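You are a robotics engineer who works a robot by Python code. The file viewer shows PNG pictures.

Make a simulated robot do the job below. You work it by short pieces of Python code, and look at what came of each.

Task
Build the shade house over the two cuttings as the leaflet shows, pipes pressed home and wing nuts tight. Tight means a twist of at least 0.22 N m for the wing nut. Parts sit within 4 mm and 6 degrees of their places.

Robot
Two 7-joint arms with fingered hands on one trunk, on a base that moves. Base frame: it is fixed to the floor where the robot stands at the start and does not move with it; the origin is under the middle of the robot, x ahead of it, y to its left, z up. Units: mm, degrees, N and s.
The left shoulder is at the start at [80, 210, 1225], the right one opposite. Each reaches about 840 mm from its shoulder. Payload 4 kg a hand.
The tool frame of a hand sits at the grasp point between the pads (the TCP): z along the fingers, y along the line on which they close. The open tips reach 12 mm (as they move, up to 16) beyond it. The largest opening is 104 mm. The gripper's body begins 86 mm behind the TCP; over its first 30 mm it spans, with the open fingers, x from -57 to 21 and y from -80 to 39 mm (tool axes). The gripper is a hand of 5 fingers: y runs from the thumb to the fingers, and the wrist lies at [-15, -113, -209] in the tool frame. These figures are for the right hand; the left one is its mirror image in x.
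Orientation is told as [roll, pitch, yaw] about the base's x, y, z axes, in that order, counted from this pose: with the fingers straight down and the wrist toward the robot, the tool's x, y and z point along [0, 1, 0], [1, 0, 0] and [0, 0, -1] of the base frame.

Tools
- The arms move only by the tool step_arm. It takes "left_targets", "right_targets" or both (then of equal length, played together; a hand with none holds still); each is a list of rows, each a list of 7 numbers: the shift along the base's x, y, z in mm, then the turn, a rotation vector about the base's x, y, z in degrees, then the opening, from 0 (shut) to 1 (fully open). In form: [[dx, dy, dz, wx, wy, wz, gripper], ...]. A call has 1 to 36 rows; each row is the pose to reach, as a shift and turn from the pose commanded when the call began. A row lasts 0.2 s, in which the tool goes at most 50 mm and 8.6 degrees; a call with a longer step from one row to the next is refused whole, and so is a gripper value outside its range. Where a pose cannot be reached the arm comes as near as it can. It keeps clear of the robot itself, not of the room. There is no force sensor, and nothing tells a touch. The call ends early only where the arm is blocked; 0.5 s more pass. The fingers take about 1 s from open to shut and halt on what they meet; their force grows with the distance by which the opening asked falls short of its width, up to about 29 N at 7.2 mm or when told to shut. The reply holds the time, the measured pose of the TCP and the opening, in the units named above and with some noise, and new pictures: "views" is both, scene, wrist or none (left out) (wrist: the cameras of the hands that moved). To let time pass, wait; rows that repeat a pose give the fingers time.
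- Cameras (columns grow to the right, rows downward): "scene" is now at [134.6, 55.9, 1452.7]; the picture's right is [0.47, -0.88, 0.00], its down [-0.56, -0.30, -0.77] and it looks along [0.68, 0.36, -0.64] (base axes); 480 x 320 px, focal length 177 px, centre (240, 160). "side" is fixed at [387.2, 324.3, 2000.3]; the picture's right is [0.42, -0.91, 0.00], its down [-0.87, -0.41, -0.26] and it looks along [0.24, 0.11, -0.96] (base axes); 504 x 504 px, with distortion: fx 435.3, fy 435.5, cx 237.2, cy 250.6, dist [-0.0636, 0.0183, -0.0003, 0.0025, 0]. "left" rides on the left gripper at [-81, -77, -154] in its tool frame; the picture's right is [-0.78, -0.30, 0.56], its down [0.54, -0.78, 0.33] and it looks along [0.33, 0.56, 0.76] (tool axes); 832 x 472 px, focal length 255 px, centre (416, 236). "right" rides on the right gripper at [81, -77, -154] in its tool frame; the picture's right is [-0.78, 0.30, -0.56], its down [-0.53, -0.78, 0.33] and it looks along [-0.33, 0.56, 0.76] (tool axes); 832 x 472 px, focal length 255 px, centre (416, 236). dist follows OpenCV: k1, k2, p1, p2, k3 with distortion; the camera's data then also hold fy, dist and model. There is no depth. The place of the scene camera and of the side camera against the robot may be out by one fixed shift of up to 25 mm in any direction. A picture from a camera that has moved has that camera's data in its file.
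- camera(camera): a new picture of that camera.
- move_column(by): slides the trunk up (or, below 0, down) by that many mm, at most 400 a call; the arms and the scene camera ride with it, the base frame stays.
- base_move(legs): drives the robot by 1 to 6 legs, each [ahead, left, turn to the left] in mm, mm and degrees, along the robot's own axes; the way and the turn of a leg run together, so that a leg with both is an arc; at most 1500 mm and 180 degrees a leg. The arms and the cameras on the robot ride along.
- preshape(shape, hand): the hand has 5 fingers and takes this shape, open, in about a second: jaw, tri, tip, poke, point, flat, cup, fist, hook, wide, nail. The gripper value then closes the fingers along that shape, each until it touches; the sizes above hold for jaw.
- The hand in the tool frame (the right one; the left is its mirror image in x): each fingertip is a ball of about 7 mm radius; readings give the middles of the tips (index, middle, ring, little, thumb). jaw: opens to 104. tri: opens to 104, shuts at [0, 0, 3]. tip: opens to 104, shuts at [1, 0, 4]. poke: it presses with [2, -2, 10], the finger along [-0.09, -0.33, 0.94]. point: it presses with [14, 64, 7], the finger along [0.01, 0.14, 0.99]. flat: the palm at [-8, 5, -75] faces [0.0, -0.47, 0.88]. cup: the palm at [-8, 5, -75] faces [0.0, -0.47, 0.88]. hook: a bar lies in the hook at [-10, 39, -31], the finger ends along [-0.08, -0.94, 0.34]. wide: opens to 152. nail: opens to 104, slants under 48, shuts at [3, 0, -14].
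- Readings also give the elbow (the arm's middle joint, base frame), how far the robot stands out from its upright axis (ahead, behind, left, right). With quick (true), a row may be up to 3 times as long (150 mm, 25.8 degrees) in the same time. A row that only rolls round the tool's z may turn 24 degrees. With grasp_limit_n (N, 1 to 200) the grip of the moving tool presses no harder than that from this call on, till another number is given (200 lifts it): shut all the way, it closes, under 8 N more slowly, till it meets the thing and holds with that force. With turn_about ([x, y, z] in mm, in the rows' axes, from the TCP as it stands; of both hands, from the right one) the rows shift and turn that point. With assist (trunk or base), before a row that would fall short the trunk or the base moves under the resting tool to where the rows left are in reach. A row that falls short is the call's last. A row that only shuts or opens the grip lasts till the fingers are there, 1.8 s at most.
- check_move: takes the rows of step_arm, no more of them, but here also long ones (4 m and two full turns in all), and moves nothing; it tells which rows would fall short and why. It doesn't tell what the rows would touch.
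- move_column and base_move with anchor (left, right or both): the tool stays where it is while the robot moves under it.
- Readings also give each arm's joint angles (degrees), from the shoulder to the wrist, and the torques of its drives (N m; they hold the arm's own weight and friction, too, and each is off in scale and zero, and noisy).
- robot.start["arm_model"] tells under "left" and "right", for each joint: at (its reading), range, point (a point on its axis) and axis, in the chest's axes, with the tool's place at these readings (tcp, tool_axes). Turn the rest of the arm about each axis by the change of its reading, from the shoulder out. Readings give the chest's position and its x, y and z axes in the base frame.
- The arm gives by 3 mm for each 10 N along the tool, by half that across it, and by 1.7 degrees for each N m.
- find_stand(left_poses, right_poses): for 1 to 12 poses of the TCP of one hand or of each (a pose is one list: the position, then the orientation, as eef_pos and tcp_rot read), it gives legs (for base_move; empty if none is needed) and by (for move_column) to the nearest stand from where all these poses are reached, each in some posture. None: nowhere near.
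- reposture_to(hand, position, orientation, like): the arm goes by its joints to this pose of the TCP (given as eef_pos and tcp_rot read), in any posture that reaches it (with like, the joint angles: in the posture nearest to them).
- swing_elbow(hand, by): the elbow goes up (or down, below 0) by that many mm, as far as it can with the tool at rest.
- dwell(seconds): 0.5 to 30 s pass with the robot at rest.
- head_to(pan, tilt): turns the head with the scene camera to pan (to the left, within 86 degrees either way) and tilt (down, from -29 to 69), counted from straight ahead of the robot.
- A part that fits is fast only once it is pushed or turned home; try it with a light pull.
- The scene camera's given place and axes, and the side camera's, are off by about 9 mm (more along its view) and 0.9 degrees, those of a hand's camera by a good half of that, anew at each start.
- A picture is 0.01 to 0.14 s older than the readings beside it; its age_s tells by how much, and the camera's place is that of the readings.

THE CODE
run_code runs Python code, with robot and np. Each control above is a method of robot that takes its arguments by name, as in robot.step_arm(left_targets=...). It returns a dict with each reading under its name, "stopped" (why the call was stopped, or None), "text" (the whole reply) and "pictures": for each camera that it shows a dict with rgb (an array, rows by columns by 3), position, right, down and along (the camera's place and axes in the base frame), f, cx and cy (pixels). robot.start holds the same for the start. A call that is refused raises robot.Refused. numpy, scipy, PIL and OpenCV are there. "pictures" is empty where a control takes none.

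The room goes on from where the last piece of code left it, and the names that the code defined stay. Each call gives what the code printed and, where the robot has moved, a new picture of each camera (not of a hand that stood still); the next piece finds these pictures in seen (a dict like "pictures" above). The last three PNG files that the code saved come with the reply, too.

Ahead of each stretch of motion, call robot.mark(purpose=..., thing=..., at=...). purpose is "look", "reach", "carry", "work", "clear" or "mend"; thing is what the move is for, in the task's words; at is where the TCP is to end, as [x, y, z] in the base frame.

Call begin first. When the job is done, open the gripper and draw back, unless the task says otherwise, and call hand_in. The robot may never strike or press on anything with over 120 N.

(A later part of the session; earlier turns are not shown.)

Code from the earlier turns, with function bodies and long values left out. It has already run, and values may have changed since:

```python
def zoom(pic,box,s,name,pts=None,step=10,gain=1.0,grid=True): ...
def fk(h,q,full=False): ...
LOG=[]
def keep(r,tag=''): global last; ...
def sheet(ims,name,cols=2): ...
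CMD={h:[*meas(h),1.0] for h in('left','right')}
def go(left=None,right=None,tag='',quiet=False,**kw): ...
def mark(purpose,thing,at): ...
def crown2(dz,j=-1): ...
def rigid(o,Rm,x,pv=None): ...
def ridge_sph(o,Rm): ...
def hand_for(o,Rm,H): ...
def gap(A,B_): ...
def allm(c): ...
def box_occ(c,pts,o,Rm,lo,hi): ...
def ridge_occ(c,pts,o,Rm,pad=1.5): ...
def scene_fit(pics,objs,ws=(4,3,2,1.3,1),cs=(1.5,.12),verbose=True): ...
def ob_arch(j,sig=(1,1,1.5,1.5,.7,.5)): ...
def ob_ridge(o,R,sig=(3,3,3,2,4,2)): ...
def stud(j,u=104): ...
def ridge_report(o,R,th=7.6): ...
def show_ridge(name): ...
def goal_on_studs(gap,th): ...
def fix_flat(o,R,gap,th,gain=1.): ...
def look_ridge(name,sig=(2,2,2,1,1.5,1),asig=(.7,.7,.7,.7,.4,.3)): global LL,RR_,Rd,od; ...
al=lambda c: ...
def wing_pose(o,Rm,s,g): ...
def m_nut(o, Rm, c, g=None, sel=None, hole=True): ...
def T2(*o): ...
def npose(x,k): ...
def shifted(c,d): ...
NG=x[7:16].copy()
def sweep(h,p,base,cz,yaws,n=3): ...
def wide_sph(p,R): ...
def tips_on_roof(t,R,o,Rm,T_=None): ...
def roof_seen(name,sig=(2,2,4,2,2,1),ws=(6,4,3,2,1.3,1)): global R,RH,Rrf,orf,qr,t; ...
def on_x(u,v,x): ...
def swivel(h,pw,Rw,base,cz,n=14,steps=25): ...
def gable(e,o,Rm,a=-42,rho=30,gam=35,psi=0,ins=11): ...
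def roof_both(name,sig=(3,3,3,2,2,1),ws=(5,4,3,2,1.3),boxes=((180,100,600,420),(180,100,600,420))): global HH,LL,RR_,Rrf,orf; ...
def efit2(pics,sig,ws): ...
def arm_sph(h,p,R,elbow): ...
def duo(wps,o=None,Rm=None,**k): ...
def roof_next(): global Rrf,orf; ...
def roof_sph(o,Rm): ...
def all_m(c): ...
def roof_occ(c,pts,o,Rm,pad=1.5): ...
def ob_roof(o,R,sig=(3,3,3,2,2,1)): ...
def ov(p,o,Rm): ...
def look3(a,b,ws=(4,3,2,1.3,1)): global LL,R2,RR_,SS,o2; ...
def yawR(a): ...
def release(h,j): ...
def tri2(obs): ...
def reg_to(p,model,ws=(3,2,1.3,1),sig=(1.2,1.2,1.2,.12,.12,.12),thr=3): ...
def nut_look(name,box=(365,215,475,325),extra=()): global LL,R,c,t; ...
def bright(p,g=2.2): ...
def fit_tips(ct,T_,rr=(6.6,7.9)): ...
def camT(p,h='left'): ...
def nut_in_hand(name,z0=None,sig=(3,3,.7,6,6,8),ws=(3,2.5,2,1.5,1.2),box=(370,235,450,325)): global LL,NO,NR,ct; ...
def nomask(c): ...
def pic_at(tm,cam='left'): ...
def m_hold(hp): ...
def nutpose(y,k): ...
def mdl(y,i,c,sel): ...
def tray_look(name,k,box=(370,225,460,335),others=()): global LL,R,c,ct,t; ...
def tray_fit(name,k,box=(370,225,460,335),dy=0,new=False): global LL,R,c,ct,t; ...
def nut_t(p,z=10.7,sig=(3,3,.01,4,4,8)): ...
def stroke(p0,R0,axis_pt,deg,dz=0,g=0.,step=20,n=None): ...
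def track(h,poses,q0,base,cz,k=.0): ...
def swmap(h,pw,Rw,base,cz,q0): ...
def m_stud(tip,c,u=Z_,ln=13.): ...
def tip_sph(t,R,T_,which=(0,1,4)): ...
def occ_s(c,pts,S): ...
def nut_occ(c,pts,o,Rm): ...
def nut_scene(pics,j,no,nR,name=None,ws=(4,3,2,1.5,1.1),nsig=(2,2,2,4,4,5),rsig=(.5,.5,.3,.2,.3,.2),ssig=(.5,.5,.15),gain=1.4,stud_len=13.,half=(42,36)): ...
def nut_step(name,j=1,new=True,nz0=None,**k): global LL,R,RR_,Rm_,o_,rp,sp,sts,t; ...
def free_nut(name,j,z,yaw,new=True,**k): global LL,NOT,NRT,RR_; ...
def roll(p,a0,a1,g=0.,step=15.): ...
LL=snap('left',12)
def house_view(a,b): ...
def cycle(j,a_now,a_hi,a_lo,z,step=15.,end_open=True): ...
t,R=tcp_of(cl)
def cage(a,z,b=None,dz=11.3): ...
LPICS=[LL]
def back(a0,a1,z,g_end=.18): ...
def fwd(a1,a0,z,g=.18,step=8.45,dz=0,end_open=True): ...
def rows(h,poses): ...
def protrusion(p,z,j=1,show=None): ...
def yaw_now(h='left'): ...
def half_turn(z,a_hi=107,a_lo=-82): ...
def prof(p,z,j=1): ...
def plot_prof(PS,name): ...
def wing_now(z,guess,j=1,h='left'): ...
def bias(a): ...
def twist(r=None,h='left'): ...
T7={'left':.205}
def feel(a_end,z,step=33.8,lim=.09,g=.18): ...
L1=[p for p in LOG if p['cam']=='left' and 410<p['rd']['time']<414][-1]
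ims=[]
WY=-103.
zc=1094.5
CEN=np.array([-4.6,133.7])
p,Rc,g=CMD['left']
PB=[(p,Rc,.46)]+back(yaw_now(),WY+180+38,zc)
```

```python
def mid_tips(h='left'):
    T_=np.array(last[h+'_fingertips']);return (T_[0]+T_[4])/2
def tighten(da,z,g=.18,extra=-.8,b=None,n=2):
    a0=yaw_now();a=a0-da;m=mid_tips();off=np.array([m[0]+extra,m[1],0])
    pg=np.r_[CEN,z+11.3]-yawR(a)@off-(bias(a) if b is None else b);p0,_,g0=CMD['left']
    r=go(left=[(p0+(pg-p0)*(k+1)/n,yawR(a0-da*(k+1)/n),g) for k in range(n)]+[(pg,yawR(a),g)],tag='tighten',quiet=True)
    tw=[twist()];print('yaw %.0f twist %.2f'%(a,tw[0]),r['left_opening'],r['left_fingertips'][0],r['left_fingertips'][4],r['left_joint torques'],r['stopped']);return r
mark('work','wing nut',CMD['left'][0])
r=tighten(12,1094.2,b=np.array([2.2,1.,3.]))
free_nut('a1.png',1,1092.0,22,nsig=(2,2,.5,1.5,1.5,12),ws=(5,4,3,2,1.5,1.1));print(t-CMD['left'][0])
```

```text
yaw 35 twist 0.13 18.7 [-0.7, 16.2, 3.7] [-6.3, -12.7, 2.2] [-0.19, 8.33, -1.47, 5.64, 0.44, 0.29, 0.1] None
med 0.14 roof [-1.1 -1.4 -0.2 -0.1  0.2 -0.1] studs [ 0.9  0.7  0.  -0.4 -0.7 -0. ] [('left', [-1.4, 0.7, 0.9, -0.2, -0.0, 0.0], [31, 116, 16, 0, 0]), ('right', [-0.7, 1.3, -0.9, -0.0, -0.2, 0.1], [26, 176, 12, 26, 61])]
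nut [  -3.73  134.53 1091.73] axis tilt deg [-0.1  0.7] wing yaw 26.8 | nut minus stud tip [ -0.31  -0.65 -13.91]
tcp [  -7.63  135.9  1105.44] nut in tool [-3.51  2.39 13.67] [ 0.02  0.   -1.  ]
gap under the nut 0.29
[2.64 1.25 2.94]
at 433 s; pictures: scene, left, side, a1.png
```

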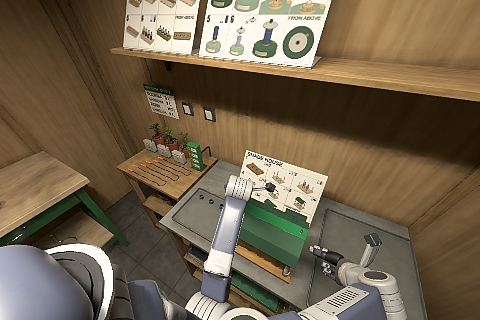

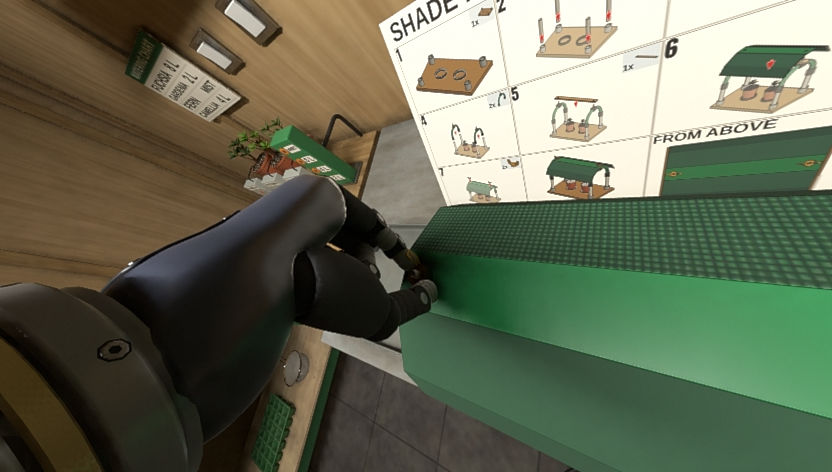

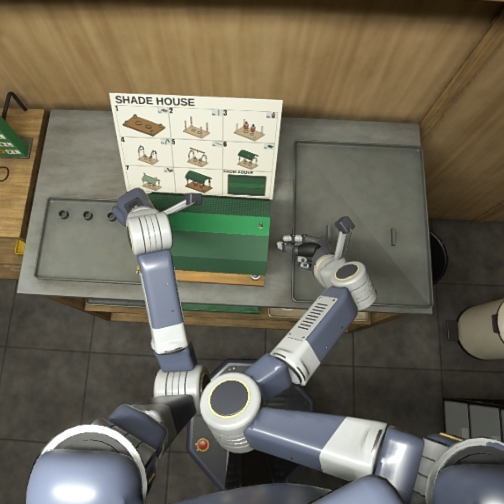

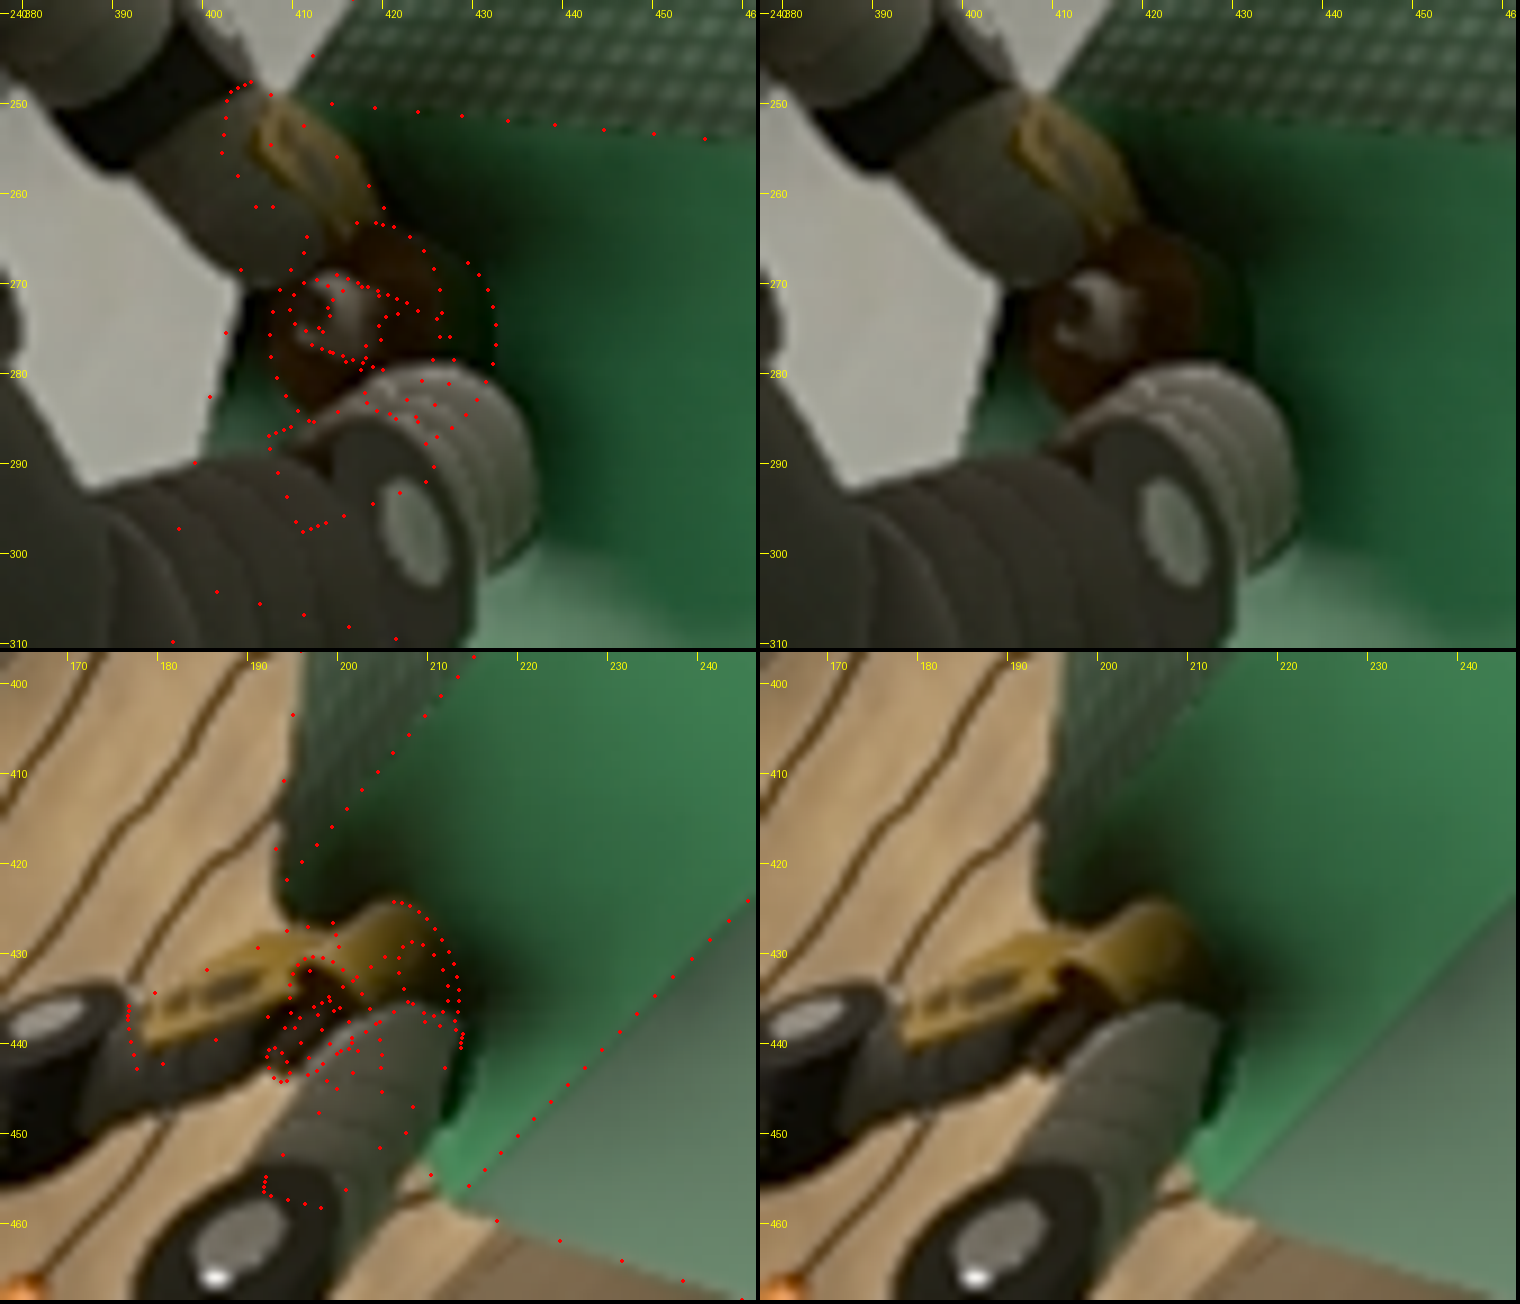

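```python
for k in range(2):
    r=tighten(16,1094.2,extra=-.8)
    if twist()>.27 or r['left_fingertips'][4][0]<-11: break
free_nut('b1.png',1,1091.9,yaw_now()-12,nsig=(2,2,.5,1.5,1.5,12),ws=(5,4,3,2,1.5,1.1));print(t-CMD['left'][0])
```

```text
yaw 19 twist 0.26 17.5 [-0.9, 16.9, 3.8] [-8.9, -12.7, 2.3] [0.28, 7.32, -1.45, 5.62, 0.83, 0.02, 0.0] None
yaw 3 twist 0.32 18.5 [-0.9, 16.9, 3.8] [-11.5, -12.1, 1.7] [0.44, 7.86, -0.78, 5.32, 0.45, -0.05, -0.05] None
med 0.10 roof [-1.7 -0.9  0.2 -0.2  0.2 -0.2] studs [ 0.8  1.  -0.  -1.2  0.4 -0. ] [('left', [-1.1, -0.5, 0.7, -0.1, -0.1, 0.1], [25, 117, 15, 0, 0]), ('right', [0.1, 0.6, -0.7, -0.1, -0.0, -0.0], [41, 173, 14, 26, 61])]
nut [  -4.01  135.02 1092.24] axis tilt deg [-1.3  0.3] wing yaw 4.1 | nut minus stud tip [ -0.49  -0.45 -13.37]
tcp [  -8.18  139.65 1105.53] nut in tool [-4.95  3.85 13.27] [ 0.01 -0.03 -1.  ]
gap under the nut 0.72
[2.48 0.59 3.1 ]
at 435 s; pictures: scene, left, side, b1.png
```

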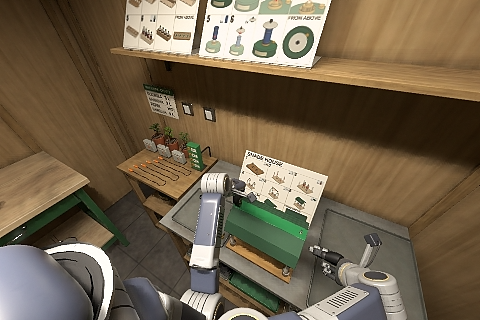

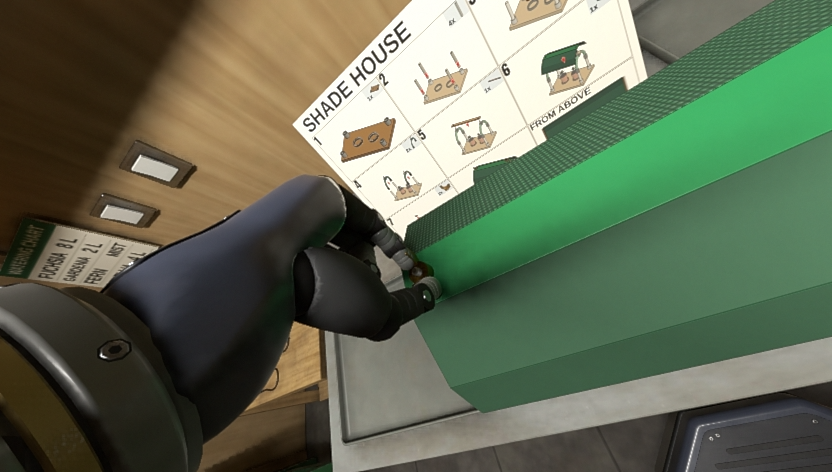

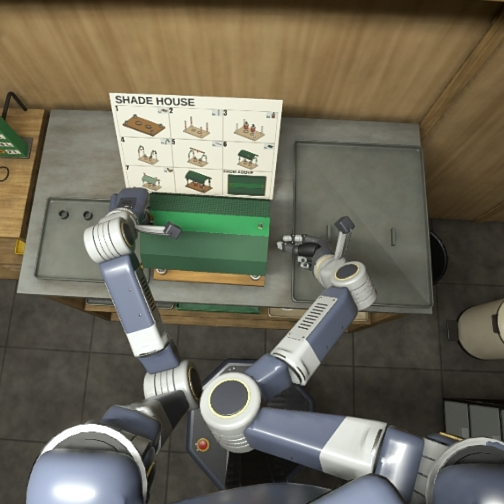

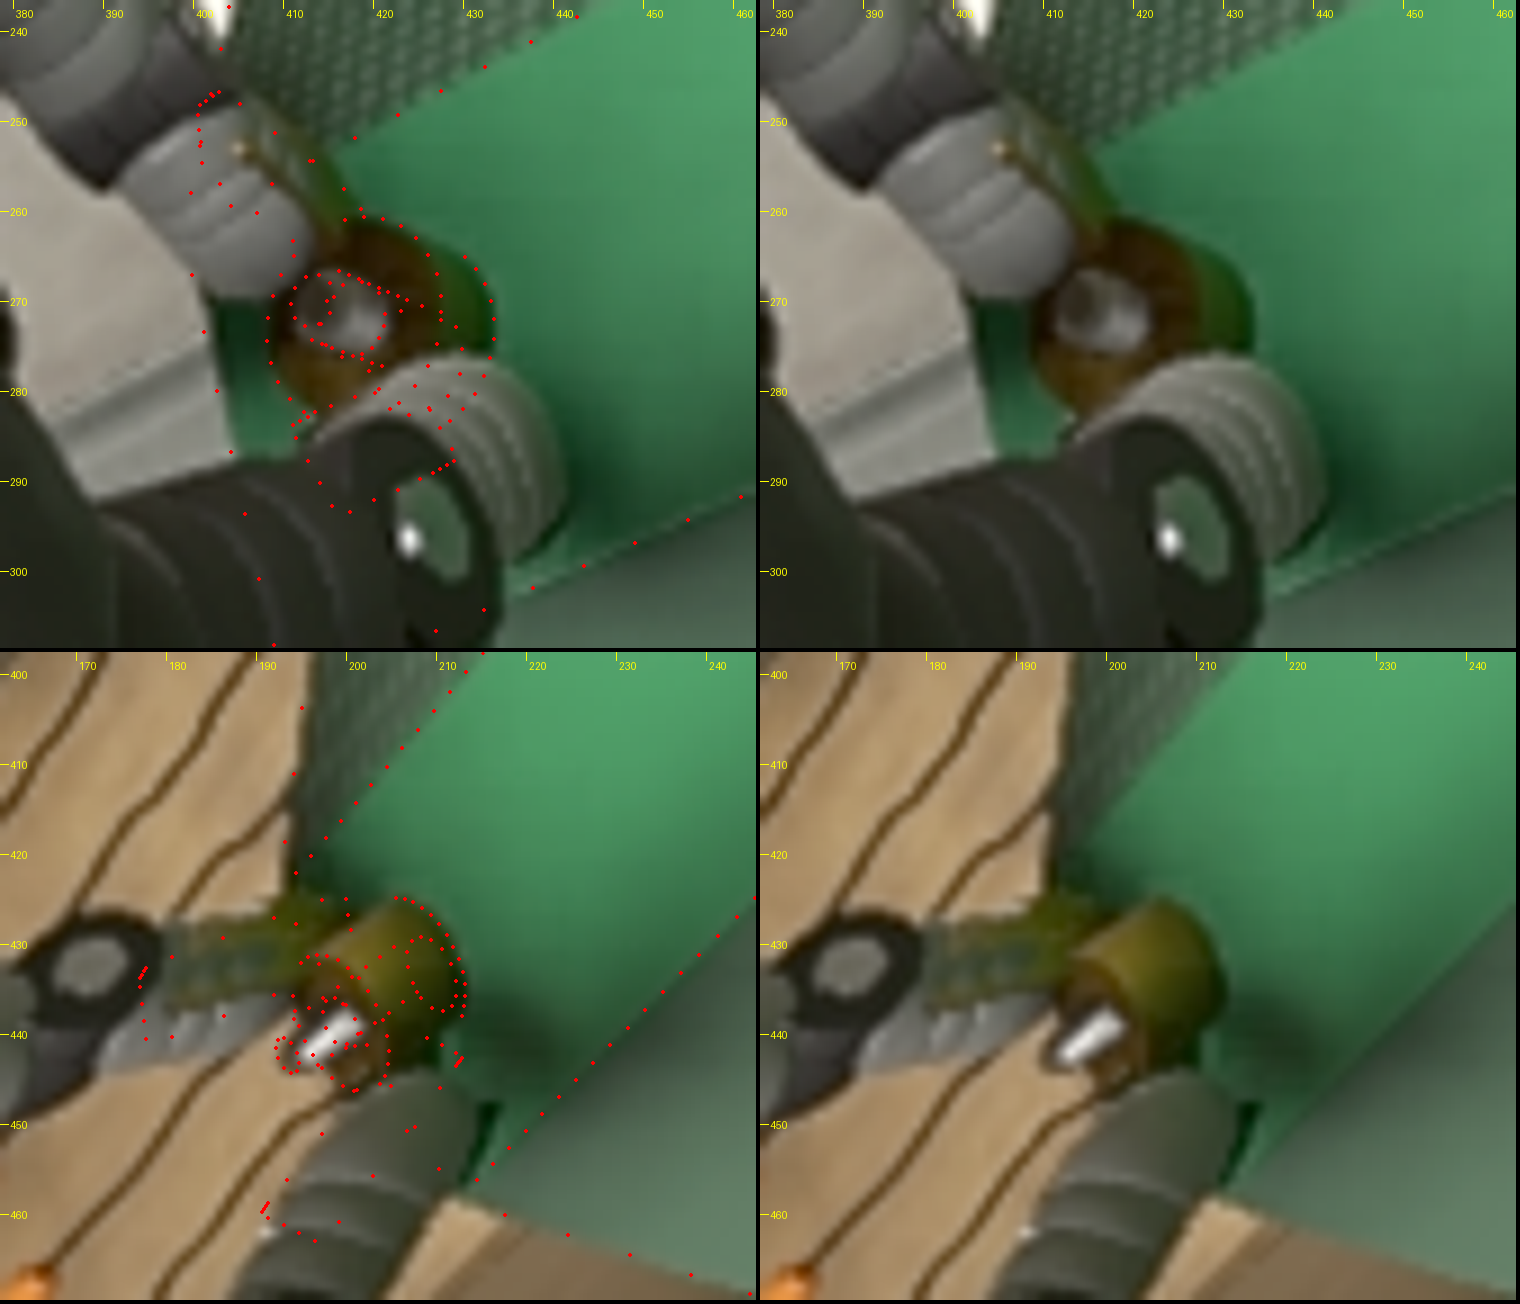

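```python
r=tighten(12,1094.2,extra=-.4)
tw=[twist()]
for k in range(2):
    r=keep(robot.dwell(seconds=.5));tw.append(twist());print(r['left_fingertips'][4],r['left_joint torques'])
print(np.round(tw,2))
free_nut('a1.png',1,1091.9,-8,nsig=(2,2,.5,1.5,1.5,12),ws=(5,4,3,2,1.5,1.1));print(t-CMD['left'][0])
```

```text
yaw -9 twist 0.19 17.7 [-0.1, 15.8, 4.1] [-11.8, -12.8, 2.3] [0.0, 8.04, -1.6, 5.75, 1.25, 0.0, 0.05] None
[-11.4, -14.3, 1.5] [0.2, 8.78, -1.29, 5.57, 1.38, -0.02, -0.01]
[-11.4, -14.3, 1.5] [-0.07, 8.2, -1.8, 5.51, 1.35, 0.02, 0.02]
[0.19 0.27 0.23]
med 0.11 roof [-1.3 -0.9  0.1 -0.2  0.2 -0.2] studs [ 0.9  0.7 -0.  -0.8  0.3 -0. ] [('left', [-0.8, 0.0, -0.5, -0.1, -0.0, 0.1], [30, 128, 14, 0, 0]), ('right', [-0.1, 0.8, -0.8, -0.0, -0.0, -0.0], [52, 172, 16, 26, 61])]
nut [  -3.43  134.73 1092.32] axis tilt deg [-1.6  0.3] wing yaw -3.8 | nut minus stud tip [ -0.02  -0.44 -13.29]
tcp [  -6.79  140.95 1104.93] nut in tool [-5.72  4.19 12.59] [ 0.   -0.03 -1.  ]
gap under the nut 0.84
[2.87 0.25 2.5 ]
at 437 s; pictures: scene, left, side, a1.png
```

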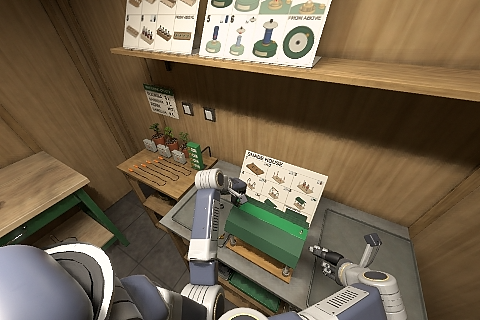

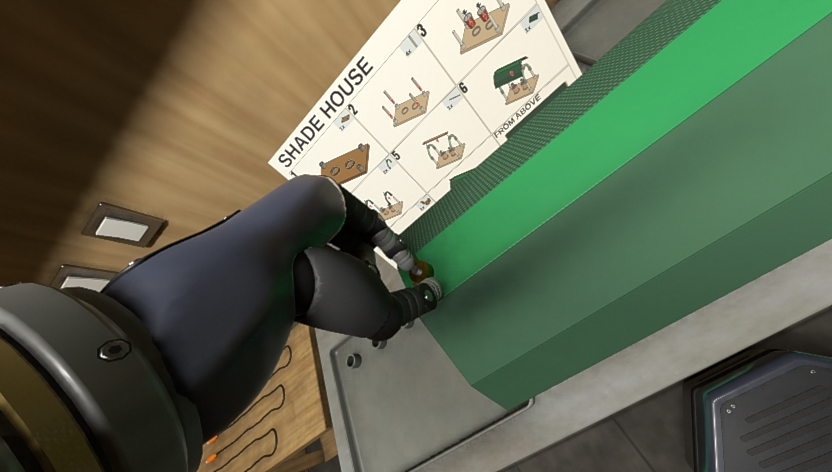

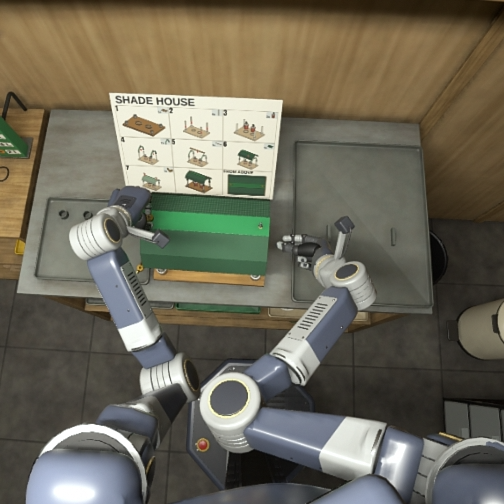

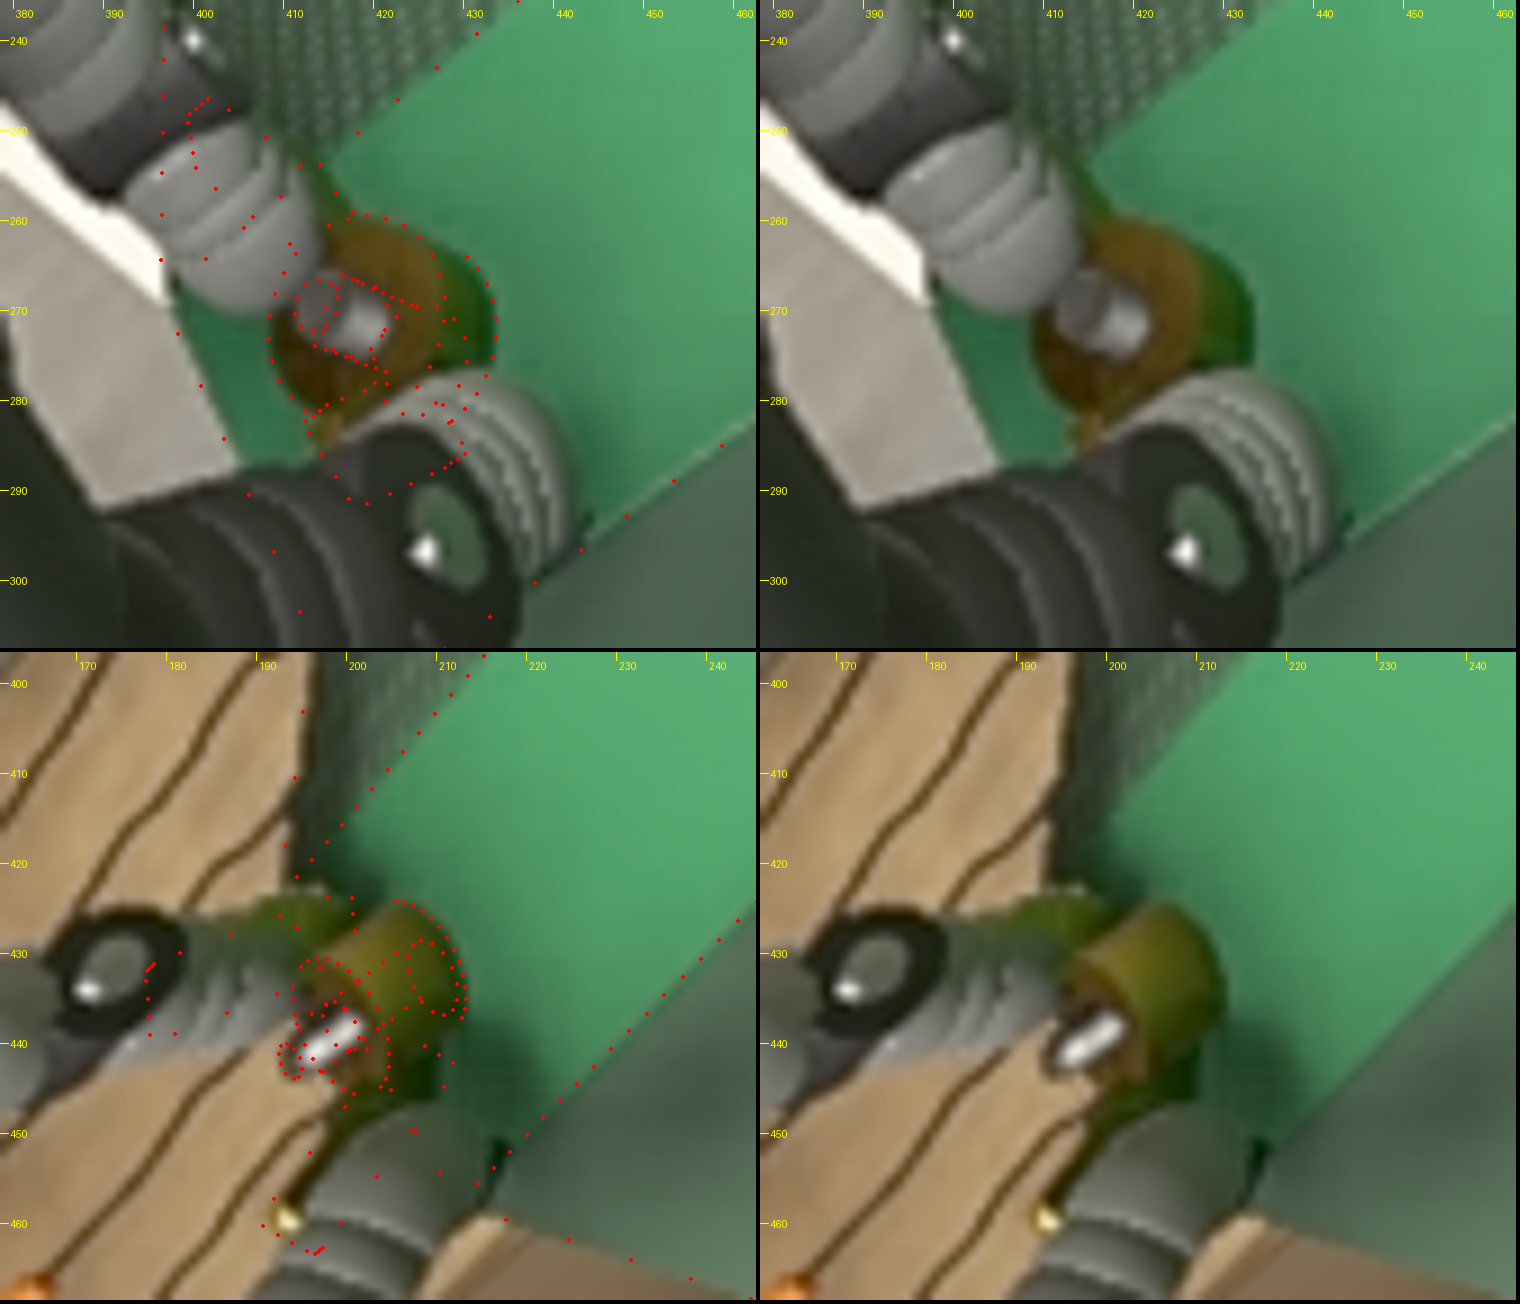

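```python
import inspect
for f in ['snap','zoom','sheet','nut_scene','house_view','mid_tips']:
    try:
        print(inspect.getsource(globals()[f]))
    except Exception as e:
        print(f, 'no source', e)
print(NG)
free_nut('a1.png',1,1092.3,-4)
```

```text
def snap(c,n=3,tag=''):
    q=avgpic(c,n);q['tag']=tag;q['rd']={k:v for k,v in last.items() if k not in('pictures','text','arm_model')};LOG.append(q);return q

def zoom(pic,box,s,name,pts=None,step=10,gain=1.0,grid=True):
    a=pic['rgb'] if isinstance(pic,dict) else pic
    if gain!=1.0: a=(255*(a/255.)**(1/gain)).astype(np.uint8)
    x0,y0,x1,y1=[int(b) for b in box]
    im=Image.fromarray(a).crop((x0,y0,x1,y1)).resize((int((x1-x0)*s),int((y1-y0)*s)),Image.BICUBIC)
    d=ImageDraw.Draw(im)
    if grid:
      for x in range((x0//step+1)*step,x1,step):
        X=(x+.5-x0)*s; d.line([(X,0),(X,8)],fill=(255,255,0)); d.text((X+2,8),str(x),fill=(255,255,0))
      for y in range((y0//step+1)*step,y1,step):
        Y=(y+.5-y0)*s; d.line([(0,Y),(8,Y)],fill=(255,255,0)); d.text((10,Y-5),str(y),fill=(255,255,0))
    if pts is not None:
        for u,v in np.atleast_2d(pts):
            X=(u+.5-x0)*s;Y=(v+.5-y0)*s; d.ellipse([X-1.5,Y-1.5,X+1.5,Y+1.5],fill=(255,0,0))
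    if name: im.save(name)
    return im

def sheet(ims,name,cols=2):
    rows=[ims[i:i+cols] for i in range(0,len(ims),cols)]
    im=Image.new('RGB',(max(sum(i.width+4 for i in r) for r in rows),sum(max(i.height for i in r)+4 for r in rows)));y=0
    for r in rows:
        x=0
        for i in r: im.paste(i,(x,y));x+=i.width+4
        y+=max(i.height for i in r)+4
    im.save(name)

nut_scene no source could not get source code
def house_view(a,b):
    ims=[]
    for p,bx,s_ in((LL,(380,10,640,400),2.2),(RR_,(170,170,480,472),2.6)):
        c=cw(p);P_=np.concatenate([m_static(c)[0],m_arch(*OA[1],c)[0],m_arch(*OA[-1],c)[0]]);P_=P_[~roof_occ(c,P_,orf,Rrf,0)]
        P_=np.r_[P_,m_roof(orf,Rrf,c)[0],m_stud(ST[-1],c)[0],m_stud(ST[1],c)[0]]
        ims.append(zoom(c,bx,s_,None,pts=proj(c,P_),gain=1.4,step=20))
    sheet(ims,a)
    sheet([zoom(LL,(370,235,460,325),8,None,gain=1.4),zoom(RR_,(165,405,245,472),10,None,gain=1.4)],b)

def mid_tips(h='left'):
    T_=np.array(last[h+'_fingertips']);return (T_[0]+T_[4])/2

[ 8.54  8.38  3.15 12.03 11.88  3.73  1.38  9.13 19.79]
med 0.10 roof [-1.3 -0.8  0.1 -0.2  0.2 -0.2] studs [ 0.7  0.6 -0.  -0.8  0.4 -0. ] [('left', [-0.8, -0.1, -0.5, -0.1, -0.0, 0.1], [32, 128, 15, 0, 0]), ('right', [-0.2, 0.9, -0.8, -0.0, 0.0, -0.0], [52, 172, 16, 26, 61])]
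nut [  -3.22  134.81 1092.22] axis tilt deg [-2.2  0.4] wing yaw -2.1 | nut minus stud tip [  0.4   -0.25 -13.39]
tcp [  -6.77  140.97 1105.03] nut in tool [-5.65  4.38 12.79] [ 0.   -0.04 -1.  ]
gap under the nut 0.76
at 437 s; pictures: a1.png
```

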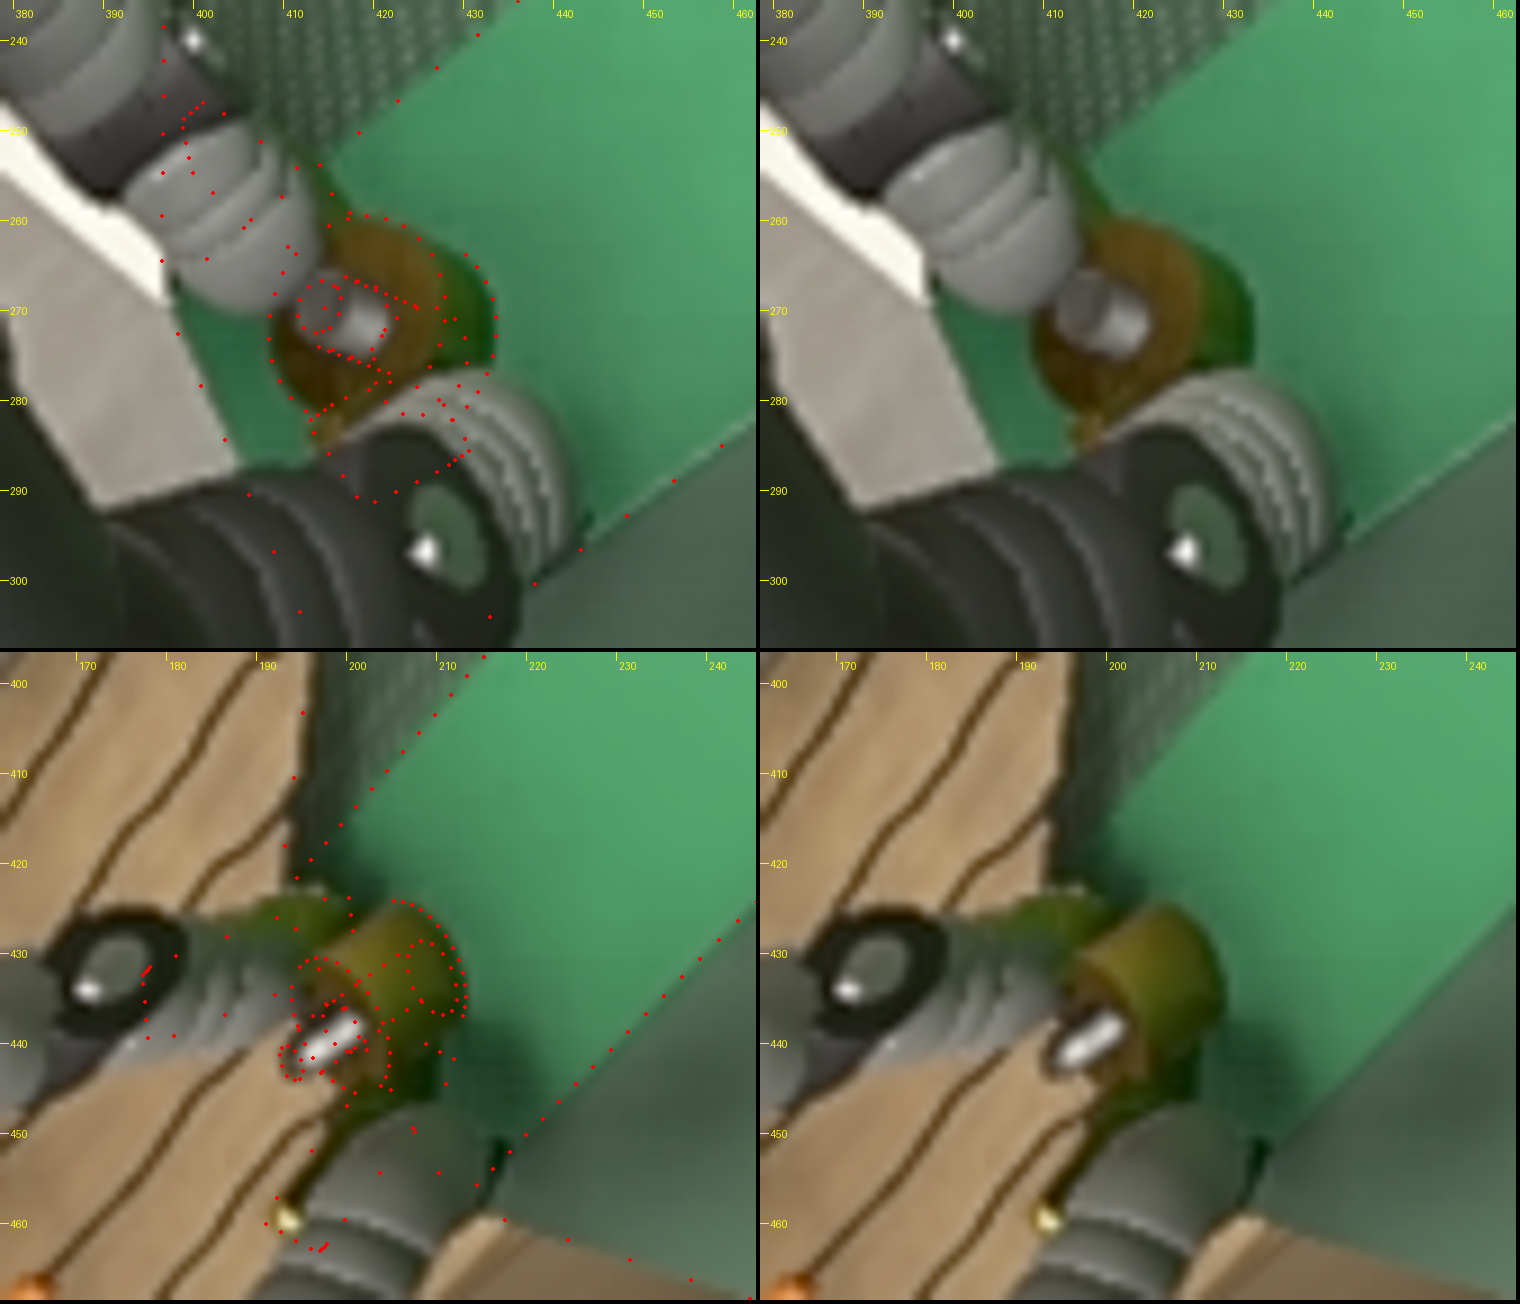

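```python
r=robot.camera(camera='left');print(r.keys(), r['text'][:600])
r=robot.check_move(left_targets=[[0,0,0,0,0,0,.18]]);print(r.keys(), r['text'][:600])
q=np.array(last['left_joint angles']);T_,RRk,pts_,ax_=fk('left',q,True)
print('axes in tool',(ax_@RRk).round(2));print('points in tool',((pts_-T_)@RRk).round(0))
print('j per N (tool xyz)',(np.cross(ax_,(T_-pts_)/1000)@RRk).round(3))
for p in LOG[-60:]:
    rd=p['rd']
    if p['cam']=='left': print(p['tag'],rd['time'],rd['left_tcp_rot'],rd['left_opening'],rd['left_fingertips'][0],rd['left_fingertips'][4],rd['left_joint torques'])
```

```text
dict_keys(['stopped', 'text', 'taken', 'pictures']) taken
dict_keys(['stopped', 'text', 'every row is in reach', 'left fingertips at the last pose, as now bent (base frame)', 'pictures']) every row is in reach
left fingertips at the last pose, as now bent (base frame): [[606.0, 650.0, 1101.0], [585.0, 653.0, 1159.0], [579.0, 669.0, 1167.0], [575.0, 679.0, 1173.0], [579.0, 631.0, 1103.0]]
axes in tool [[ 0.   -0.   -1.  ]
 [-1.   -0.04 -0.  ]
 [ 0.02 -0.4  -0.92]
 [-0.85  0.48 -0.22]
 [-0.53 -0.74  0.41]
 [-0.85  0.43 -0.32]
 [-0.   -0.6  -0.8 ]]
points in tool [[-128. -432. -421.]
 [-128. -431. -351.]
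 [-129. -396. -268.]
 [-143. -327.  -69.]
 [ -93. -265. -126.]
 [  15. -113. -209.]
 [  15.  -71. -153.]]
j per N (tool xyz) [[ 0.43 -0.13  0.  ]
 [-0.01  0.35 -0.43]
 [ 0.26 -0.12  0.06]
 [ 0.11  0.03 -0.35]
 [-0.2   0.1  -0.07]
 [ 0.12  0.18 -0.09]
 [-0.04  0.01 -0.01]]
 337.3 [-0.1, 0.4, -41.5] 46.1 [0.3, 30.4, 4.1] [-0.6, -31.7, 3.2] [1.06, 12.62, -0.22, 6.35, 1.15, -0.01, 0.21]
turn3a 342.0 [0.3, -0.4, 49.4] 18.2 [0.6, 14.6, 2.9] [0.0, -16.9, 2.9] [0.5, 7.33, -0.72, 4.51, 0.46, 0.72, 0.22]
 342.0 [0.3, -0.4, 49.4] 18.2 [0.6, 14.6, 2.9] [0.0, -16.9, 2.9] [0.5, 7.33, -0.72, 4.51, 0.46, 0.72, 0.22]
reset 346.1 [0.2, 0.3, 86.3] 31.3 [-0.4, 20.5, 3.9] [0.5, -21.6, 2.6] [0.92, 9.84, -0.94, 6.74, -0.92, 0.28, 0.23]
 346.1 [0.2, 0.3, 86.3] 31.3 [-0.4, 20.5, 3.9] [0.5, -21.6, 2.6] [0.92, 9.84, -0.94, 6.74, -0.92, 0.28, 0.23]
turn4 349.2 [-0.1, 0.4, 22.5] 18.0 [0.2, 15.2, 3.1] [-1.3, -15.6, 2.6] [0.55, 9.29, -0.51, 7.31, 0.46, 0.5, 0.22]
 349.2 [-0.1, 0.4, 22.5] 18.0 [0.2, 15.2, 3.1] [-1.3, -15.6, 2.6] [0.55, 9.29, -0.51, 7.31, 0.46, 0.5, 0.22]
turn4b 352.2 [-0.2, 0.1, -49.6] 47.0 [0.6, 30.7, 3.7] [-0.3, -30.8, 2.6] [0.96, 13.0, -0.11, 6.14, 1.15, -0.13, 0.22]
 352.2 [-0.2, 0.1, -49.6] 47.0 [0.6, 30.7, 3.7] [-0.3, -30.8, 2.6] [0.96, 13.0, -0.11, 6.14, 1.15, -0.13, 0.22]
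back 356.9 [0.1, 0.2, 139.3] 16.2 [-0.4, 13.5, 3.7] [0.1, -15.9, 2.8] [1.71, 12.63, -1.45, 4.89, -0.74, -0.09, 0.2]
 356.9 [0.1, 0.2, 139.3] 16.2 [-0.4, 13.5, 3.7] [0.1, -15.9, 2.8] [1.71, 12.63, -1.45, 4.89, -0.74, -0.09, 0.2]
turn5 363.6 [-0.3, 0.4, -60.3] 47.3 [0.0, 30.7, 4.4] [0.3, -32.3, 3.3] [0.63, 13.14, -0.14, 6.79, 1.12, -0.22, 0.24]
 363.6 [-0.3, 0.4, -60.3] 47.3 [0.0, 30.7, 4.4] [0.3, -32.3, 3.3] [0.63, 13.14, -0.14, 6.79, 1.12, -0.22, 0.24]
fwd 373.1 [0.1, 0.3, -59.7] 49.7 [0.4, 32.1, 4.1] [0.1, -32.8, 3.4] [0.86, 13.09, -0.05, 6.53, 1.11, -0.32, 0.26]
fwd 382.8 [-0.1, 0.1, -59.3] 49.5 [0.9, 33.0, 3.0] [-1.0, -32.9, 2.4] [1.15, 13.73, -0.5, 5.91, 1.08, -0.17, 0.21]
 382.8 [-0.1, 0.1, -59.3] 49.5 [0.9, 33.0, 3.0] [-1.0, -32.9, 2.4] [1.15, 13.73, -0.5, 5.91, 1.08, -0.17, 0.21]
fwd 392.4 [0.0, 0.2, -59.5] 49.1 [-0.2, 30.8, 3.9] [0.2, -32.5, 2.4] [0.97, 13.36, 0.02, 5.97, 1.08, -0.22, 0.18]
 392.4 [0.0, 0.2, -59.5] 49.1 [-0.2, 30.8, 3.9] [0.2, -32.5, 2.4] [0.97, 13.36, 0.02, 5.97, 1.08, -0.22, 0.18]
fwd 402.4 [-0.3, 0.0, -59.6] 46.4 [-0.5, 30.4, 4.7] [0.3, -31.6, 3.0] [0.97, 13.05, -0.07, 6.66, 1.16, -0.21, 0.23]
 402.4 [-0.3, 0.0, -59.6] 46.4 [-0.5, 30.4, 4.7] [0.3, -31.6, 3.0] [0.97, 13.05, -0.07, 6.66, 1.16, -0.21, 0.23]
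 402.4 [-0.3, 0.0, -59.6] 46.4 [-0.5, 30.4, 4.7] [0.3, -31.6, 3.0] [0.97, 13.05, -0.07, 6.66, 1.16, -0.21, 0.23]
fwd 411.6 [-0.1, 0.1, -59.7] 11.8 [-0.4, 14.1, 4.8] [-1.3, -15.6, 3.1] [0.81, 13.29, 0.11, 6.48, 1.16, -0.36, 0.23]
 411.6 [-0.1, 0.1, -59.7] 11.8 [-0.4, 14.1, 4.8] [-1.3, -15.6, 3.1] [0.81, 13.29, 0.11, 6.48, 1.16, -0.36, 0.23]
feel 418.2 [0.1, 0.4, 95.4] 18.6 [-1.3, 15.6, 3.4] [-1.0, -15.8, 3.0] [1.37, 10.09, -1.6, 6.89, -0.93, 0.31, 0.14]
feel 419.5 [-0.1, 0.5, 61.4] 18.5 [0.1, 16.2, 3.9] [-2.3, -16.1, 2.9] [0.8, 9.69, -0.96, 6.62, -0.5, 0.53, 0.19]
feel 421.3 [-0.2, 0.1, 27.9] 18.5 [0.1, 16.2, 3.9] [-1.0, -15.0, 3.2] [0.07, 8.04, -1.17, 6.28, 0.58, 0.37, 0.23]
feel 422.4 [-0.1, 0.2, -6.2] 18.1 [-0.4, 16.9, 3.6] [-1.0, -15.0, 3.2] [1.03, 9.66, -1.02, 5.99, 1.22, -0.07, 0.18]
feel 423.5 [-0.1, 0.1, -39.7] 18.2 [0.2, 15.7, 3.3] [-0.5, -16.7, 3.0] [0.99, 11.26, -0.81, 5.47, 1.01, -0.41, 0.2]
feel 424.5 [0.3, 0.1, -59.5] 18.2 [0.2, 15.7, 3.3] [-1.7, -17.5, 2.9] [1.22, 13.59, -0.31, 6.39, 1.23, -0.51, 0.22]
 424.5 [0.3, 0.1, -59.5] 18.2 [0.2, 15.7, 3.3] [-1.7, -17.5, 2.9] [1.22, 13.59, -0.31, 6.39, 1.23, -0.51, 0.22]
feel 430.5 [0.0, 0.1, 103.7] 17.7 [-0.5, 14.9, 4.3] [-2.6, -14.1, 1.7] [0.42, 10.84, -1.91, 5.27, -0.45, 0.44, 0.14]
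feel 431.8 [0.1, 0.3, 70.3] 17.7 [-0.3, 16.9, 4.1] [-5.3, -13.5, 1.6] [0.18, 8.36, -1.49, 5.69, 0.64, 0.6, 0.12]
 431.8 [0.1, 0.3, 70.3] 17.7 [-0.3, 16.9, 4.1] [-5.3, -13.5, 1.6] [0.18, 8.36, -1.49, 5.69, 0.64, 0.6, 0.12]
tighten 432.9 [0.3, 0.4, 58.6] 18.7 [-0.7, 16.2, 3.7] [-6.3, -12.7, 2.2] [-0.19, 8.33, -1.47, 5.64, 0.44, 0.29, 0.1]
 432.9 [0.3, 0.4, 58.6] 18.7 [-0.7, 16.2, 3.7] [-6.3, -12.7, 2.2] [-0.19, 8.33, -1.47, 5.64, 0.44, 0.29, 0.1]
tighten 434.0 [-0.1, 0.3, 42.6] 17.5 [-0.9, 16.9, 3.8] [-8.9, -12.7, 2.3] [0.28, 7.32, -1.45, 5.62, 0.83, 0.02, 0.0]
tighten 435.1 [0.1, 0.4, 26.6] 18.5 [-0.9, 16.9, 3.8] [-11.5, -12.1, 1.7] [0.44, 7.86, -0.78, 5.32, 0.45, -0.05, -0.05]
 435.1 [0.1, 0.4, 26.6] 18.5 [-0.9, 16.9, 3.8] [-11.5, -12.1, 1.7] [0.44, 7.86, -0.78, 5.32, 0.45, -0.05, -0.05]
tighten 436.2 [0.0, 0.2, 14.6] 17.7 [-0.1, 15.8, 4.1] [-11.8, -12.8, 2.3] [0.0, 8.04, -1.6, 5.75, 1.25, 0.0, 0.05]
 437.2 [0.0, 0.2, 14.6] 18.6 [-0.3, 15.8, 3.6] [-11.4, -14.3, 1.5] [-0.07, 8.2, -1.8, 5.51, 1.35, 0.02, 0.02]
 437.2 [0.0, 0.2, 14.6] 18.6 [-0.3, 15.8, 3.6] [-11.4, -14.3, 1.5] [-0.07, 8.2, -1.8, 5.51, 1.35, 0.02, 0.02]
at 437 s; pictures: scene, side
```

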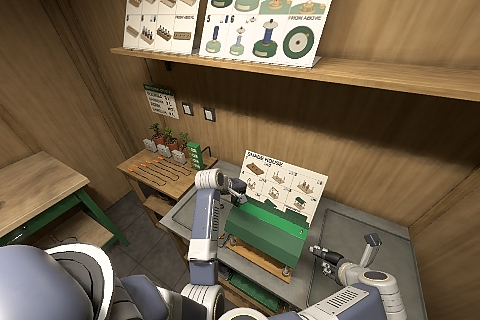

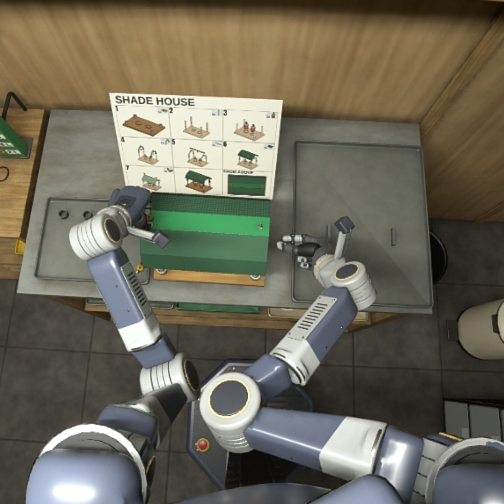

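```python
def cg(a,z,off=(.5,-.3),b=None): return np.r_[CEN,z]-yawR(a)@[off[0],off[1],0]-(bias(a) if b is None else b)
a0=yaw_now();print(a0,yawR(a0).T@(np.r_[CEN,1105]-CMD['left'][0]-bias(a0)))
o0=(yawR(a0).T@(np.r_[CEN,1105]-CMD['left'][0]-bias(a0)))[:2]
P_=[]
for k in range(1,6):
    a=a0+(31-a0)*k/5;P_.append((cg(a,1105,o0+(np.array([.5,-.3])-o0)*k/5),yawR(a),.18))
P_+=[(cg(39,1107),yawR(39),.18),(cg(47,1109.4),yawR(47),.18),(cg(47,1109.4),yawR(47),.13)]
mark('work','wing nut',P_[-1][0]);r=go(left=P_,tag='ease',views='none')
print(r['left_fingertips'],r['left_joint torques'])
free_nut('a2.png',1,1092.2,-3)
```

```text
-8.599999999999984 [-6.6  2.4  0.5]
left at [  -3.2   130.04 1112.7 ] off [ 3.43 -3.27  6.03] rot off [-0.15  0.14  0.1 ] open 14.5 q [-29, 26, 34, 93, -37, -84, 33]
[[-1.9, 11.9, 2.4], [9.5, -4.0, -48.2], [24.9, -7.1, -55.9], [35.5, -7.9, -61.5], [1.1, -17.7, 2.8]] [0.97, 8.59, -0.9, 5.76, -0.15, 0.72, 0.21]
med 0.15 roof [-0.2 -0.9  0.1  0.1  0.5 -0.3] studs [-1.8  1.7 -0.  -0.3 -0.1 -0. ] [('left', [-1.0, 0.5, 0.8, -0.2, -0.1, 0.1], [51, 103, 12, 0, 0]), ('right', [-0.8, 1.2, -0.4, 0.0, -0.2, -0.0], [47, 176, 6, 26, 65])]
nut [  -2.27  135.24 1092.22] axis tilt deg [-1.7  1.7] wing yaw -0.7 | nut minus stud tip [  3.83  -0.94 -13.4 ]
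tcp [  -4.01  131.6  1112.07] nut in tool [ 1.14  3.9  19.84] [ 0.05 -0.   -1.  ]
gap under the nut 0.08
at 440 s; pictures: scene, left, side, a2.png
```

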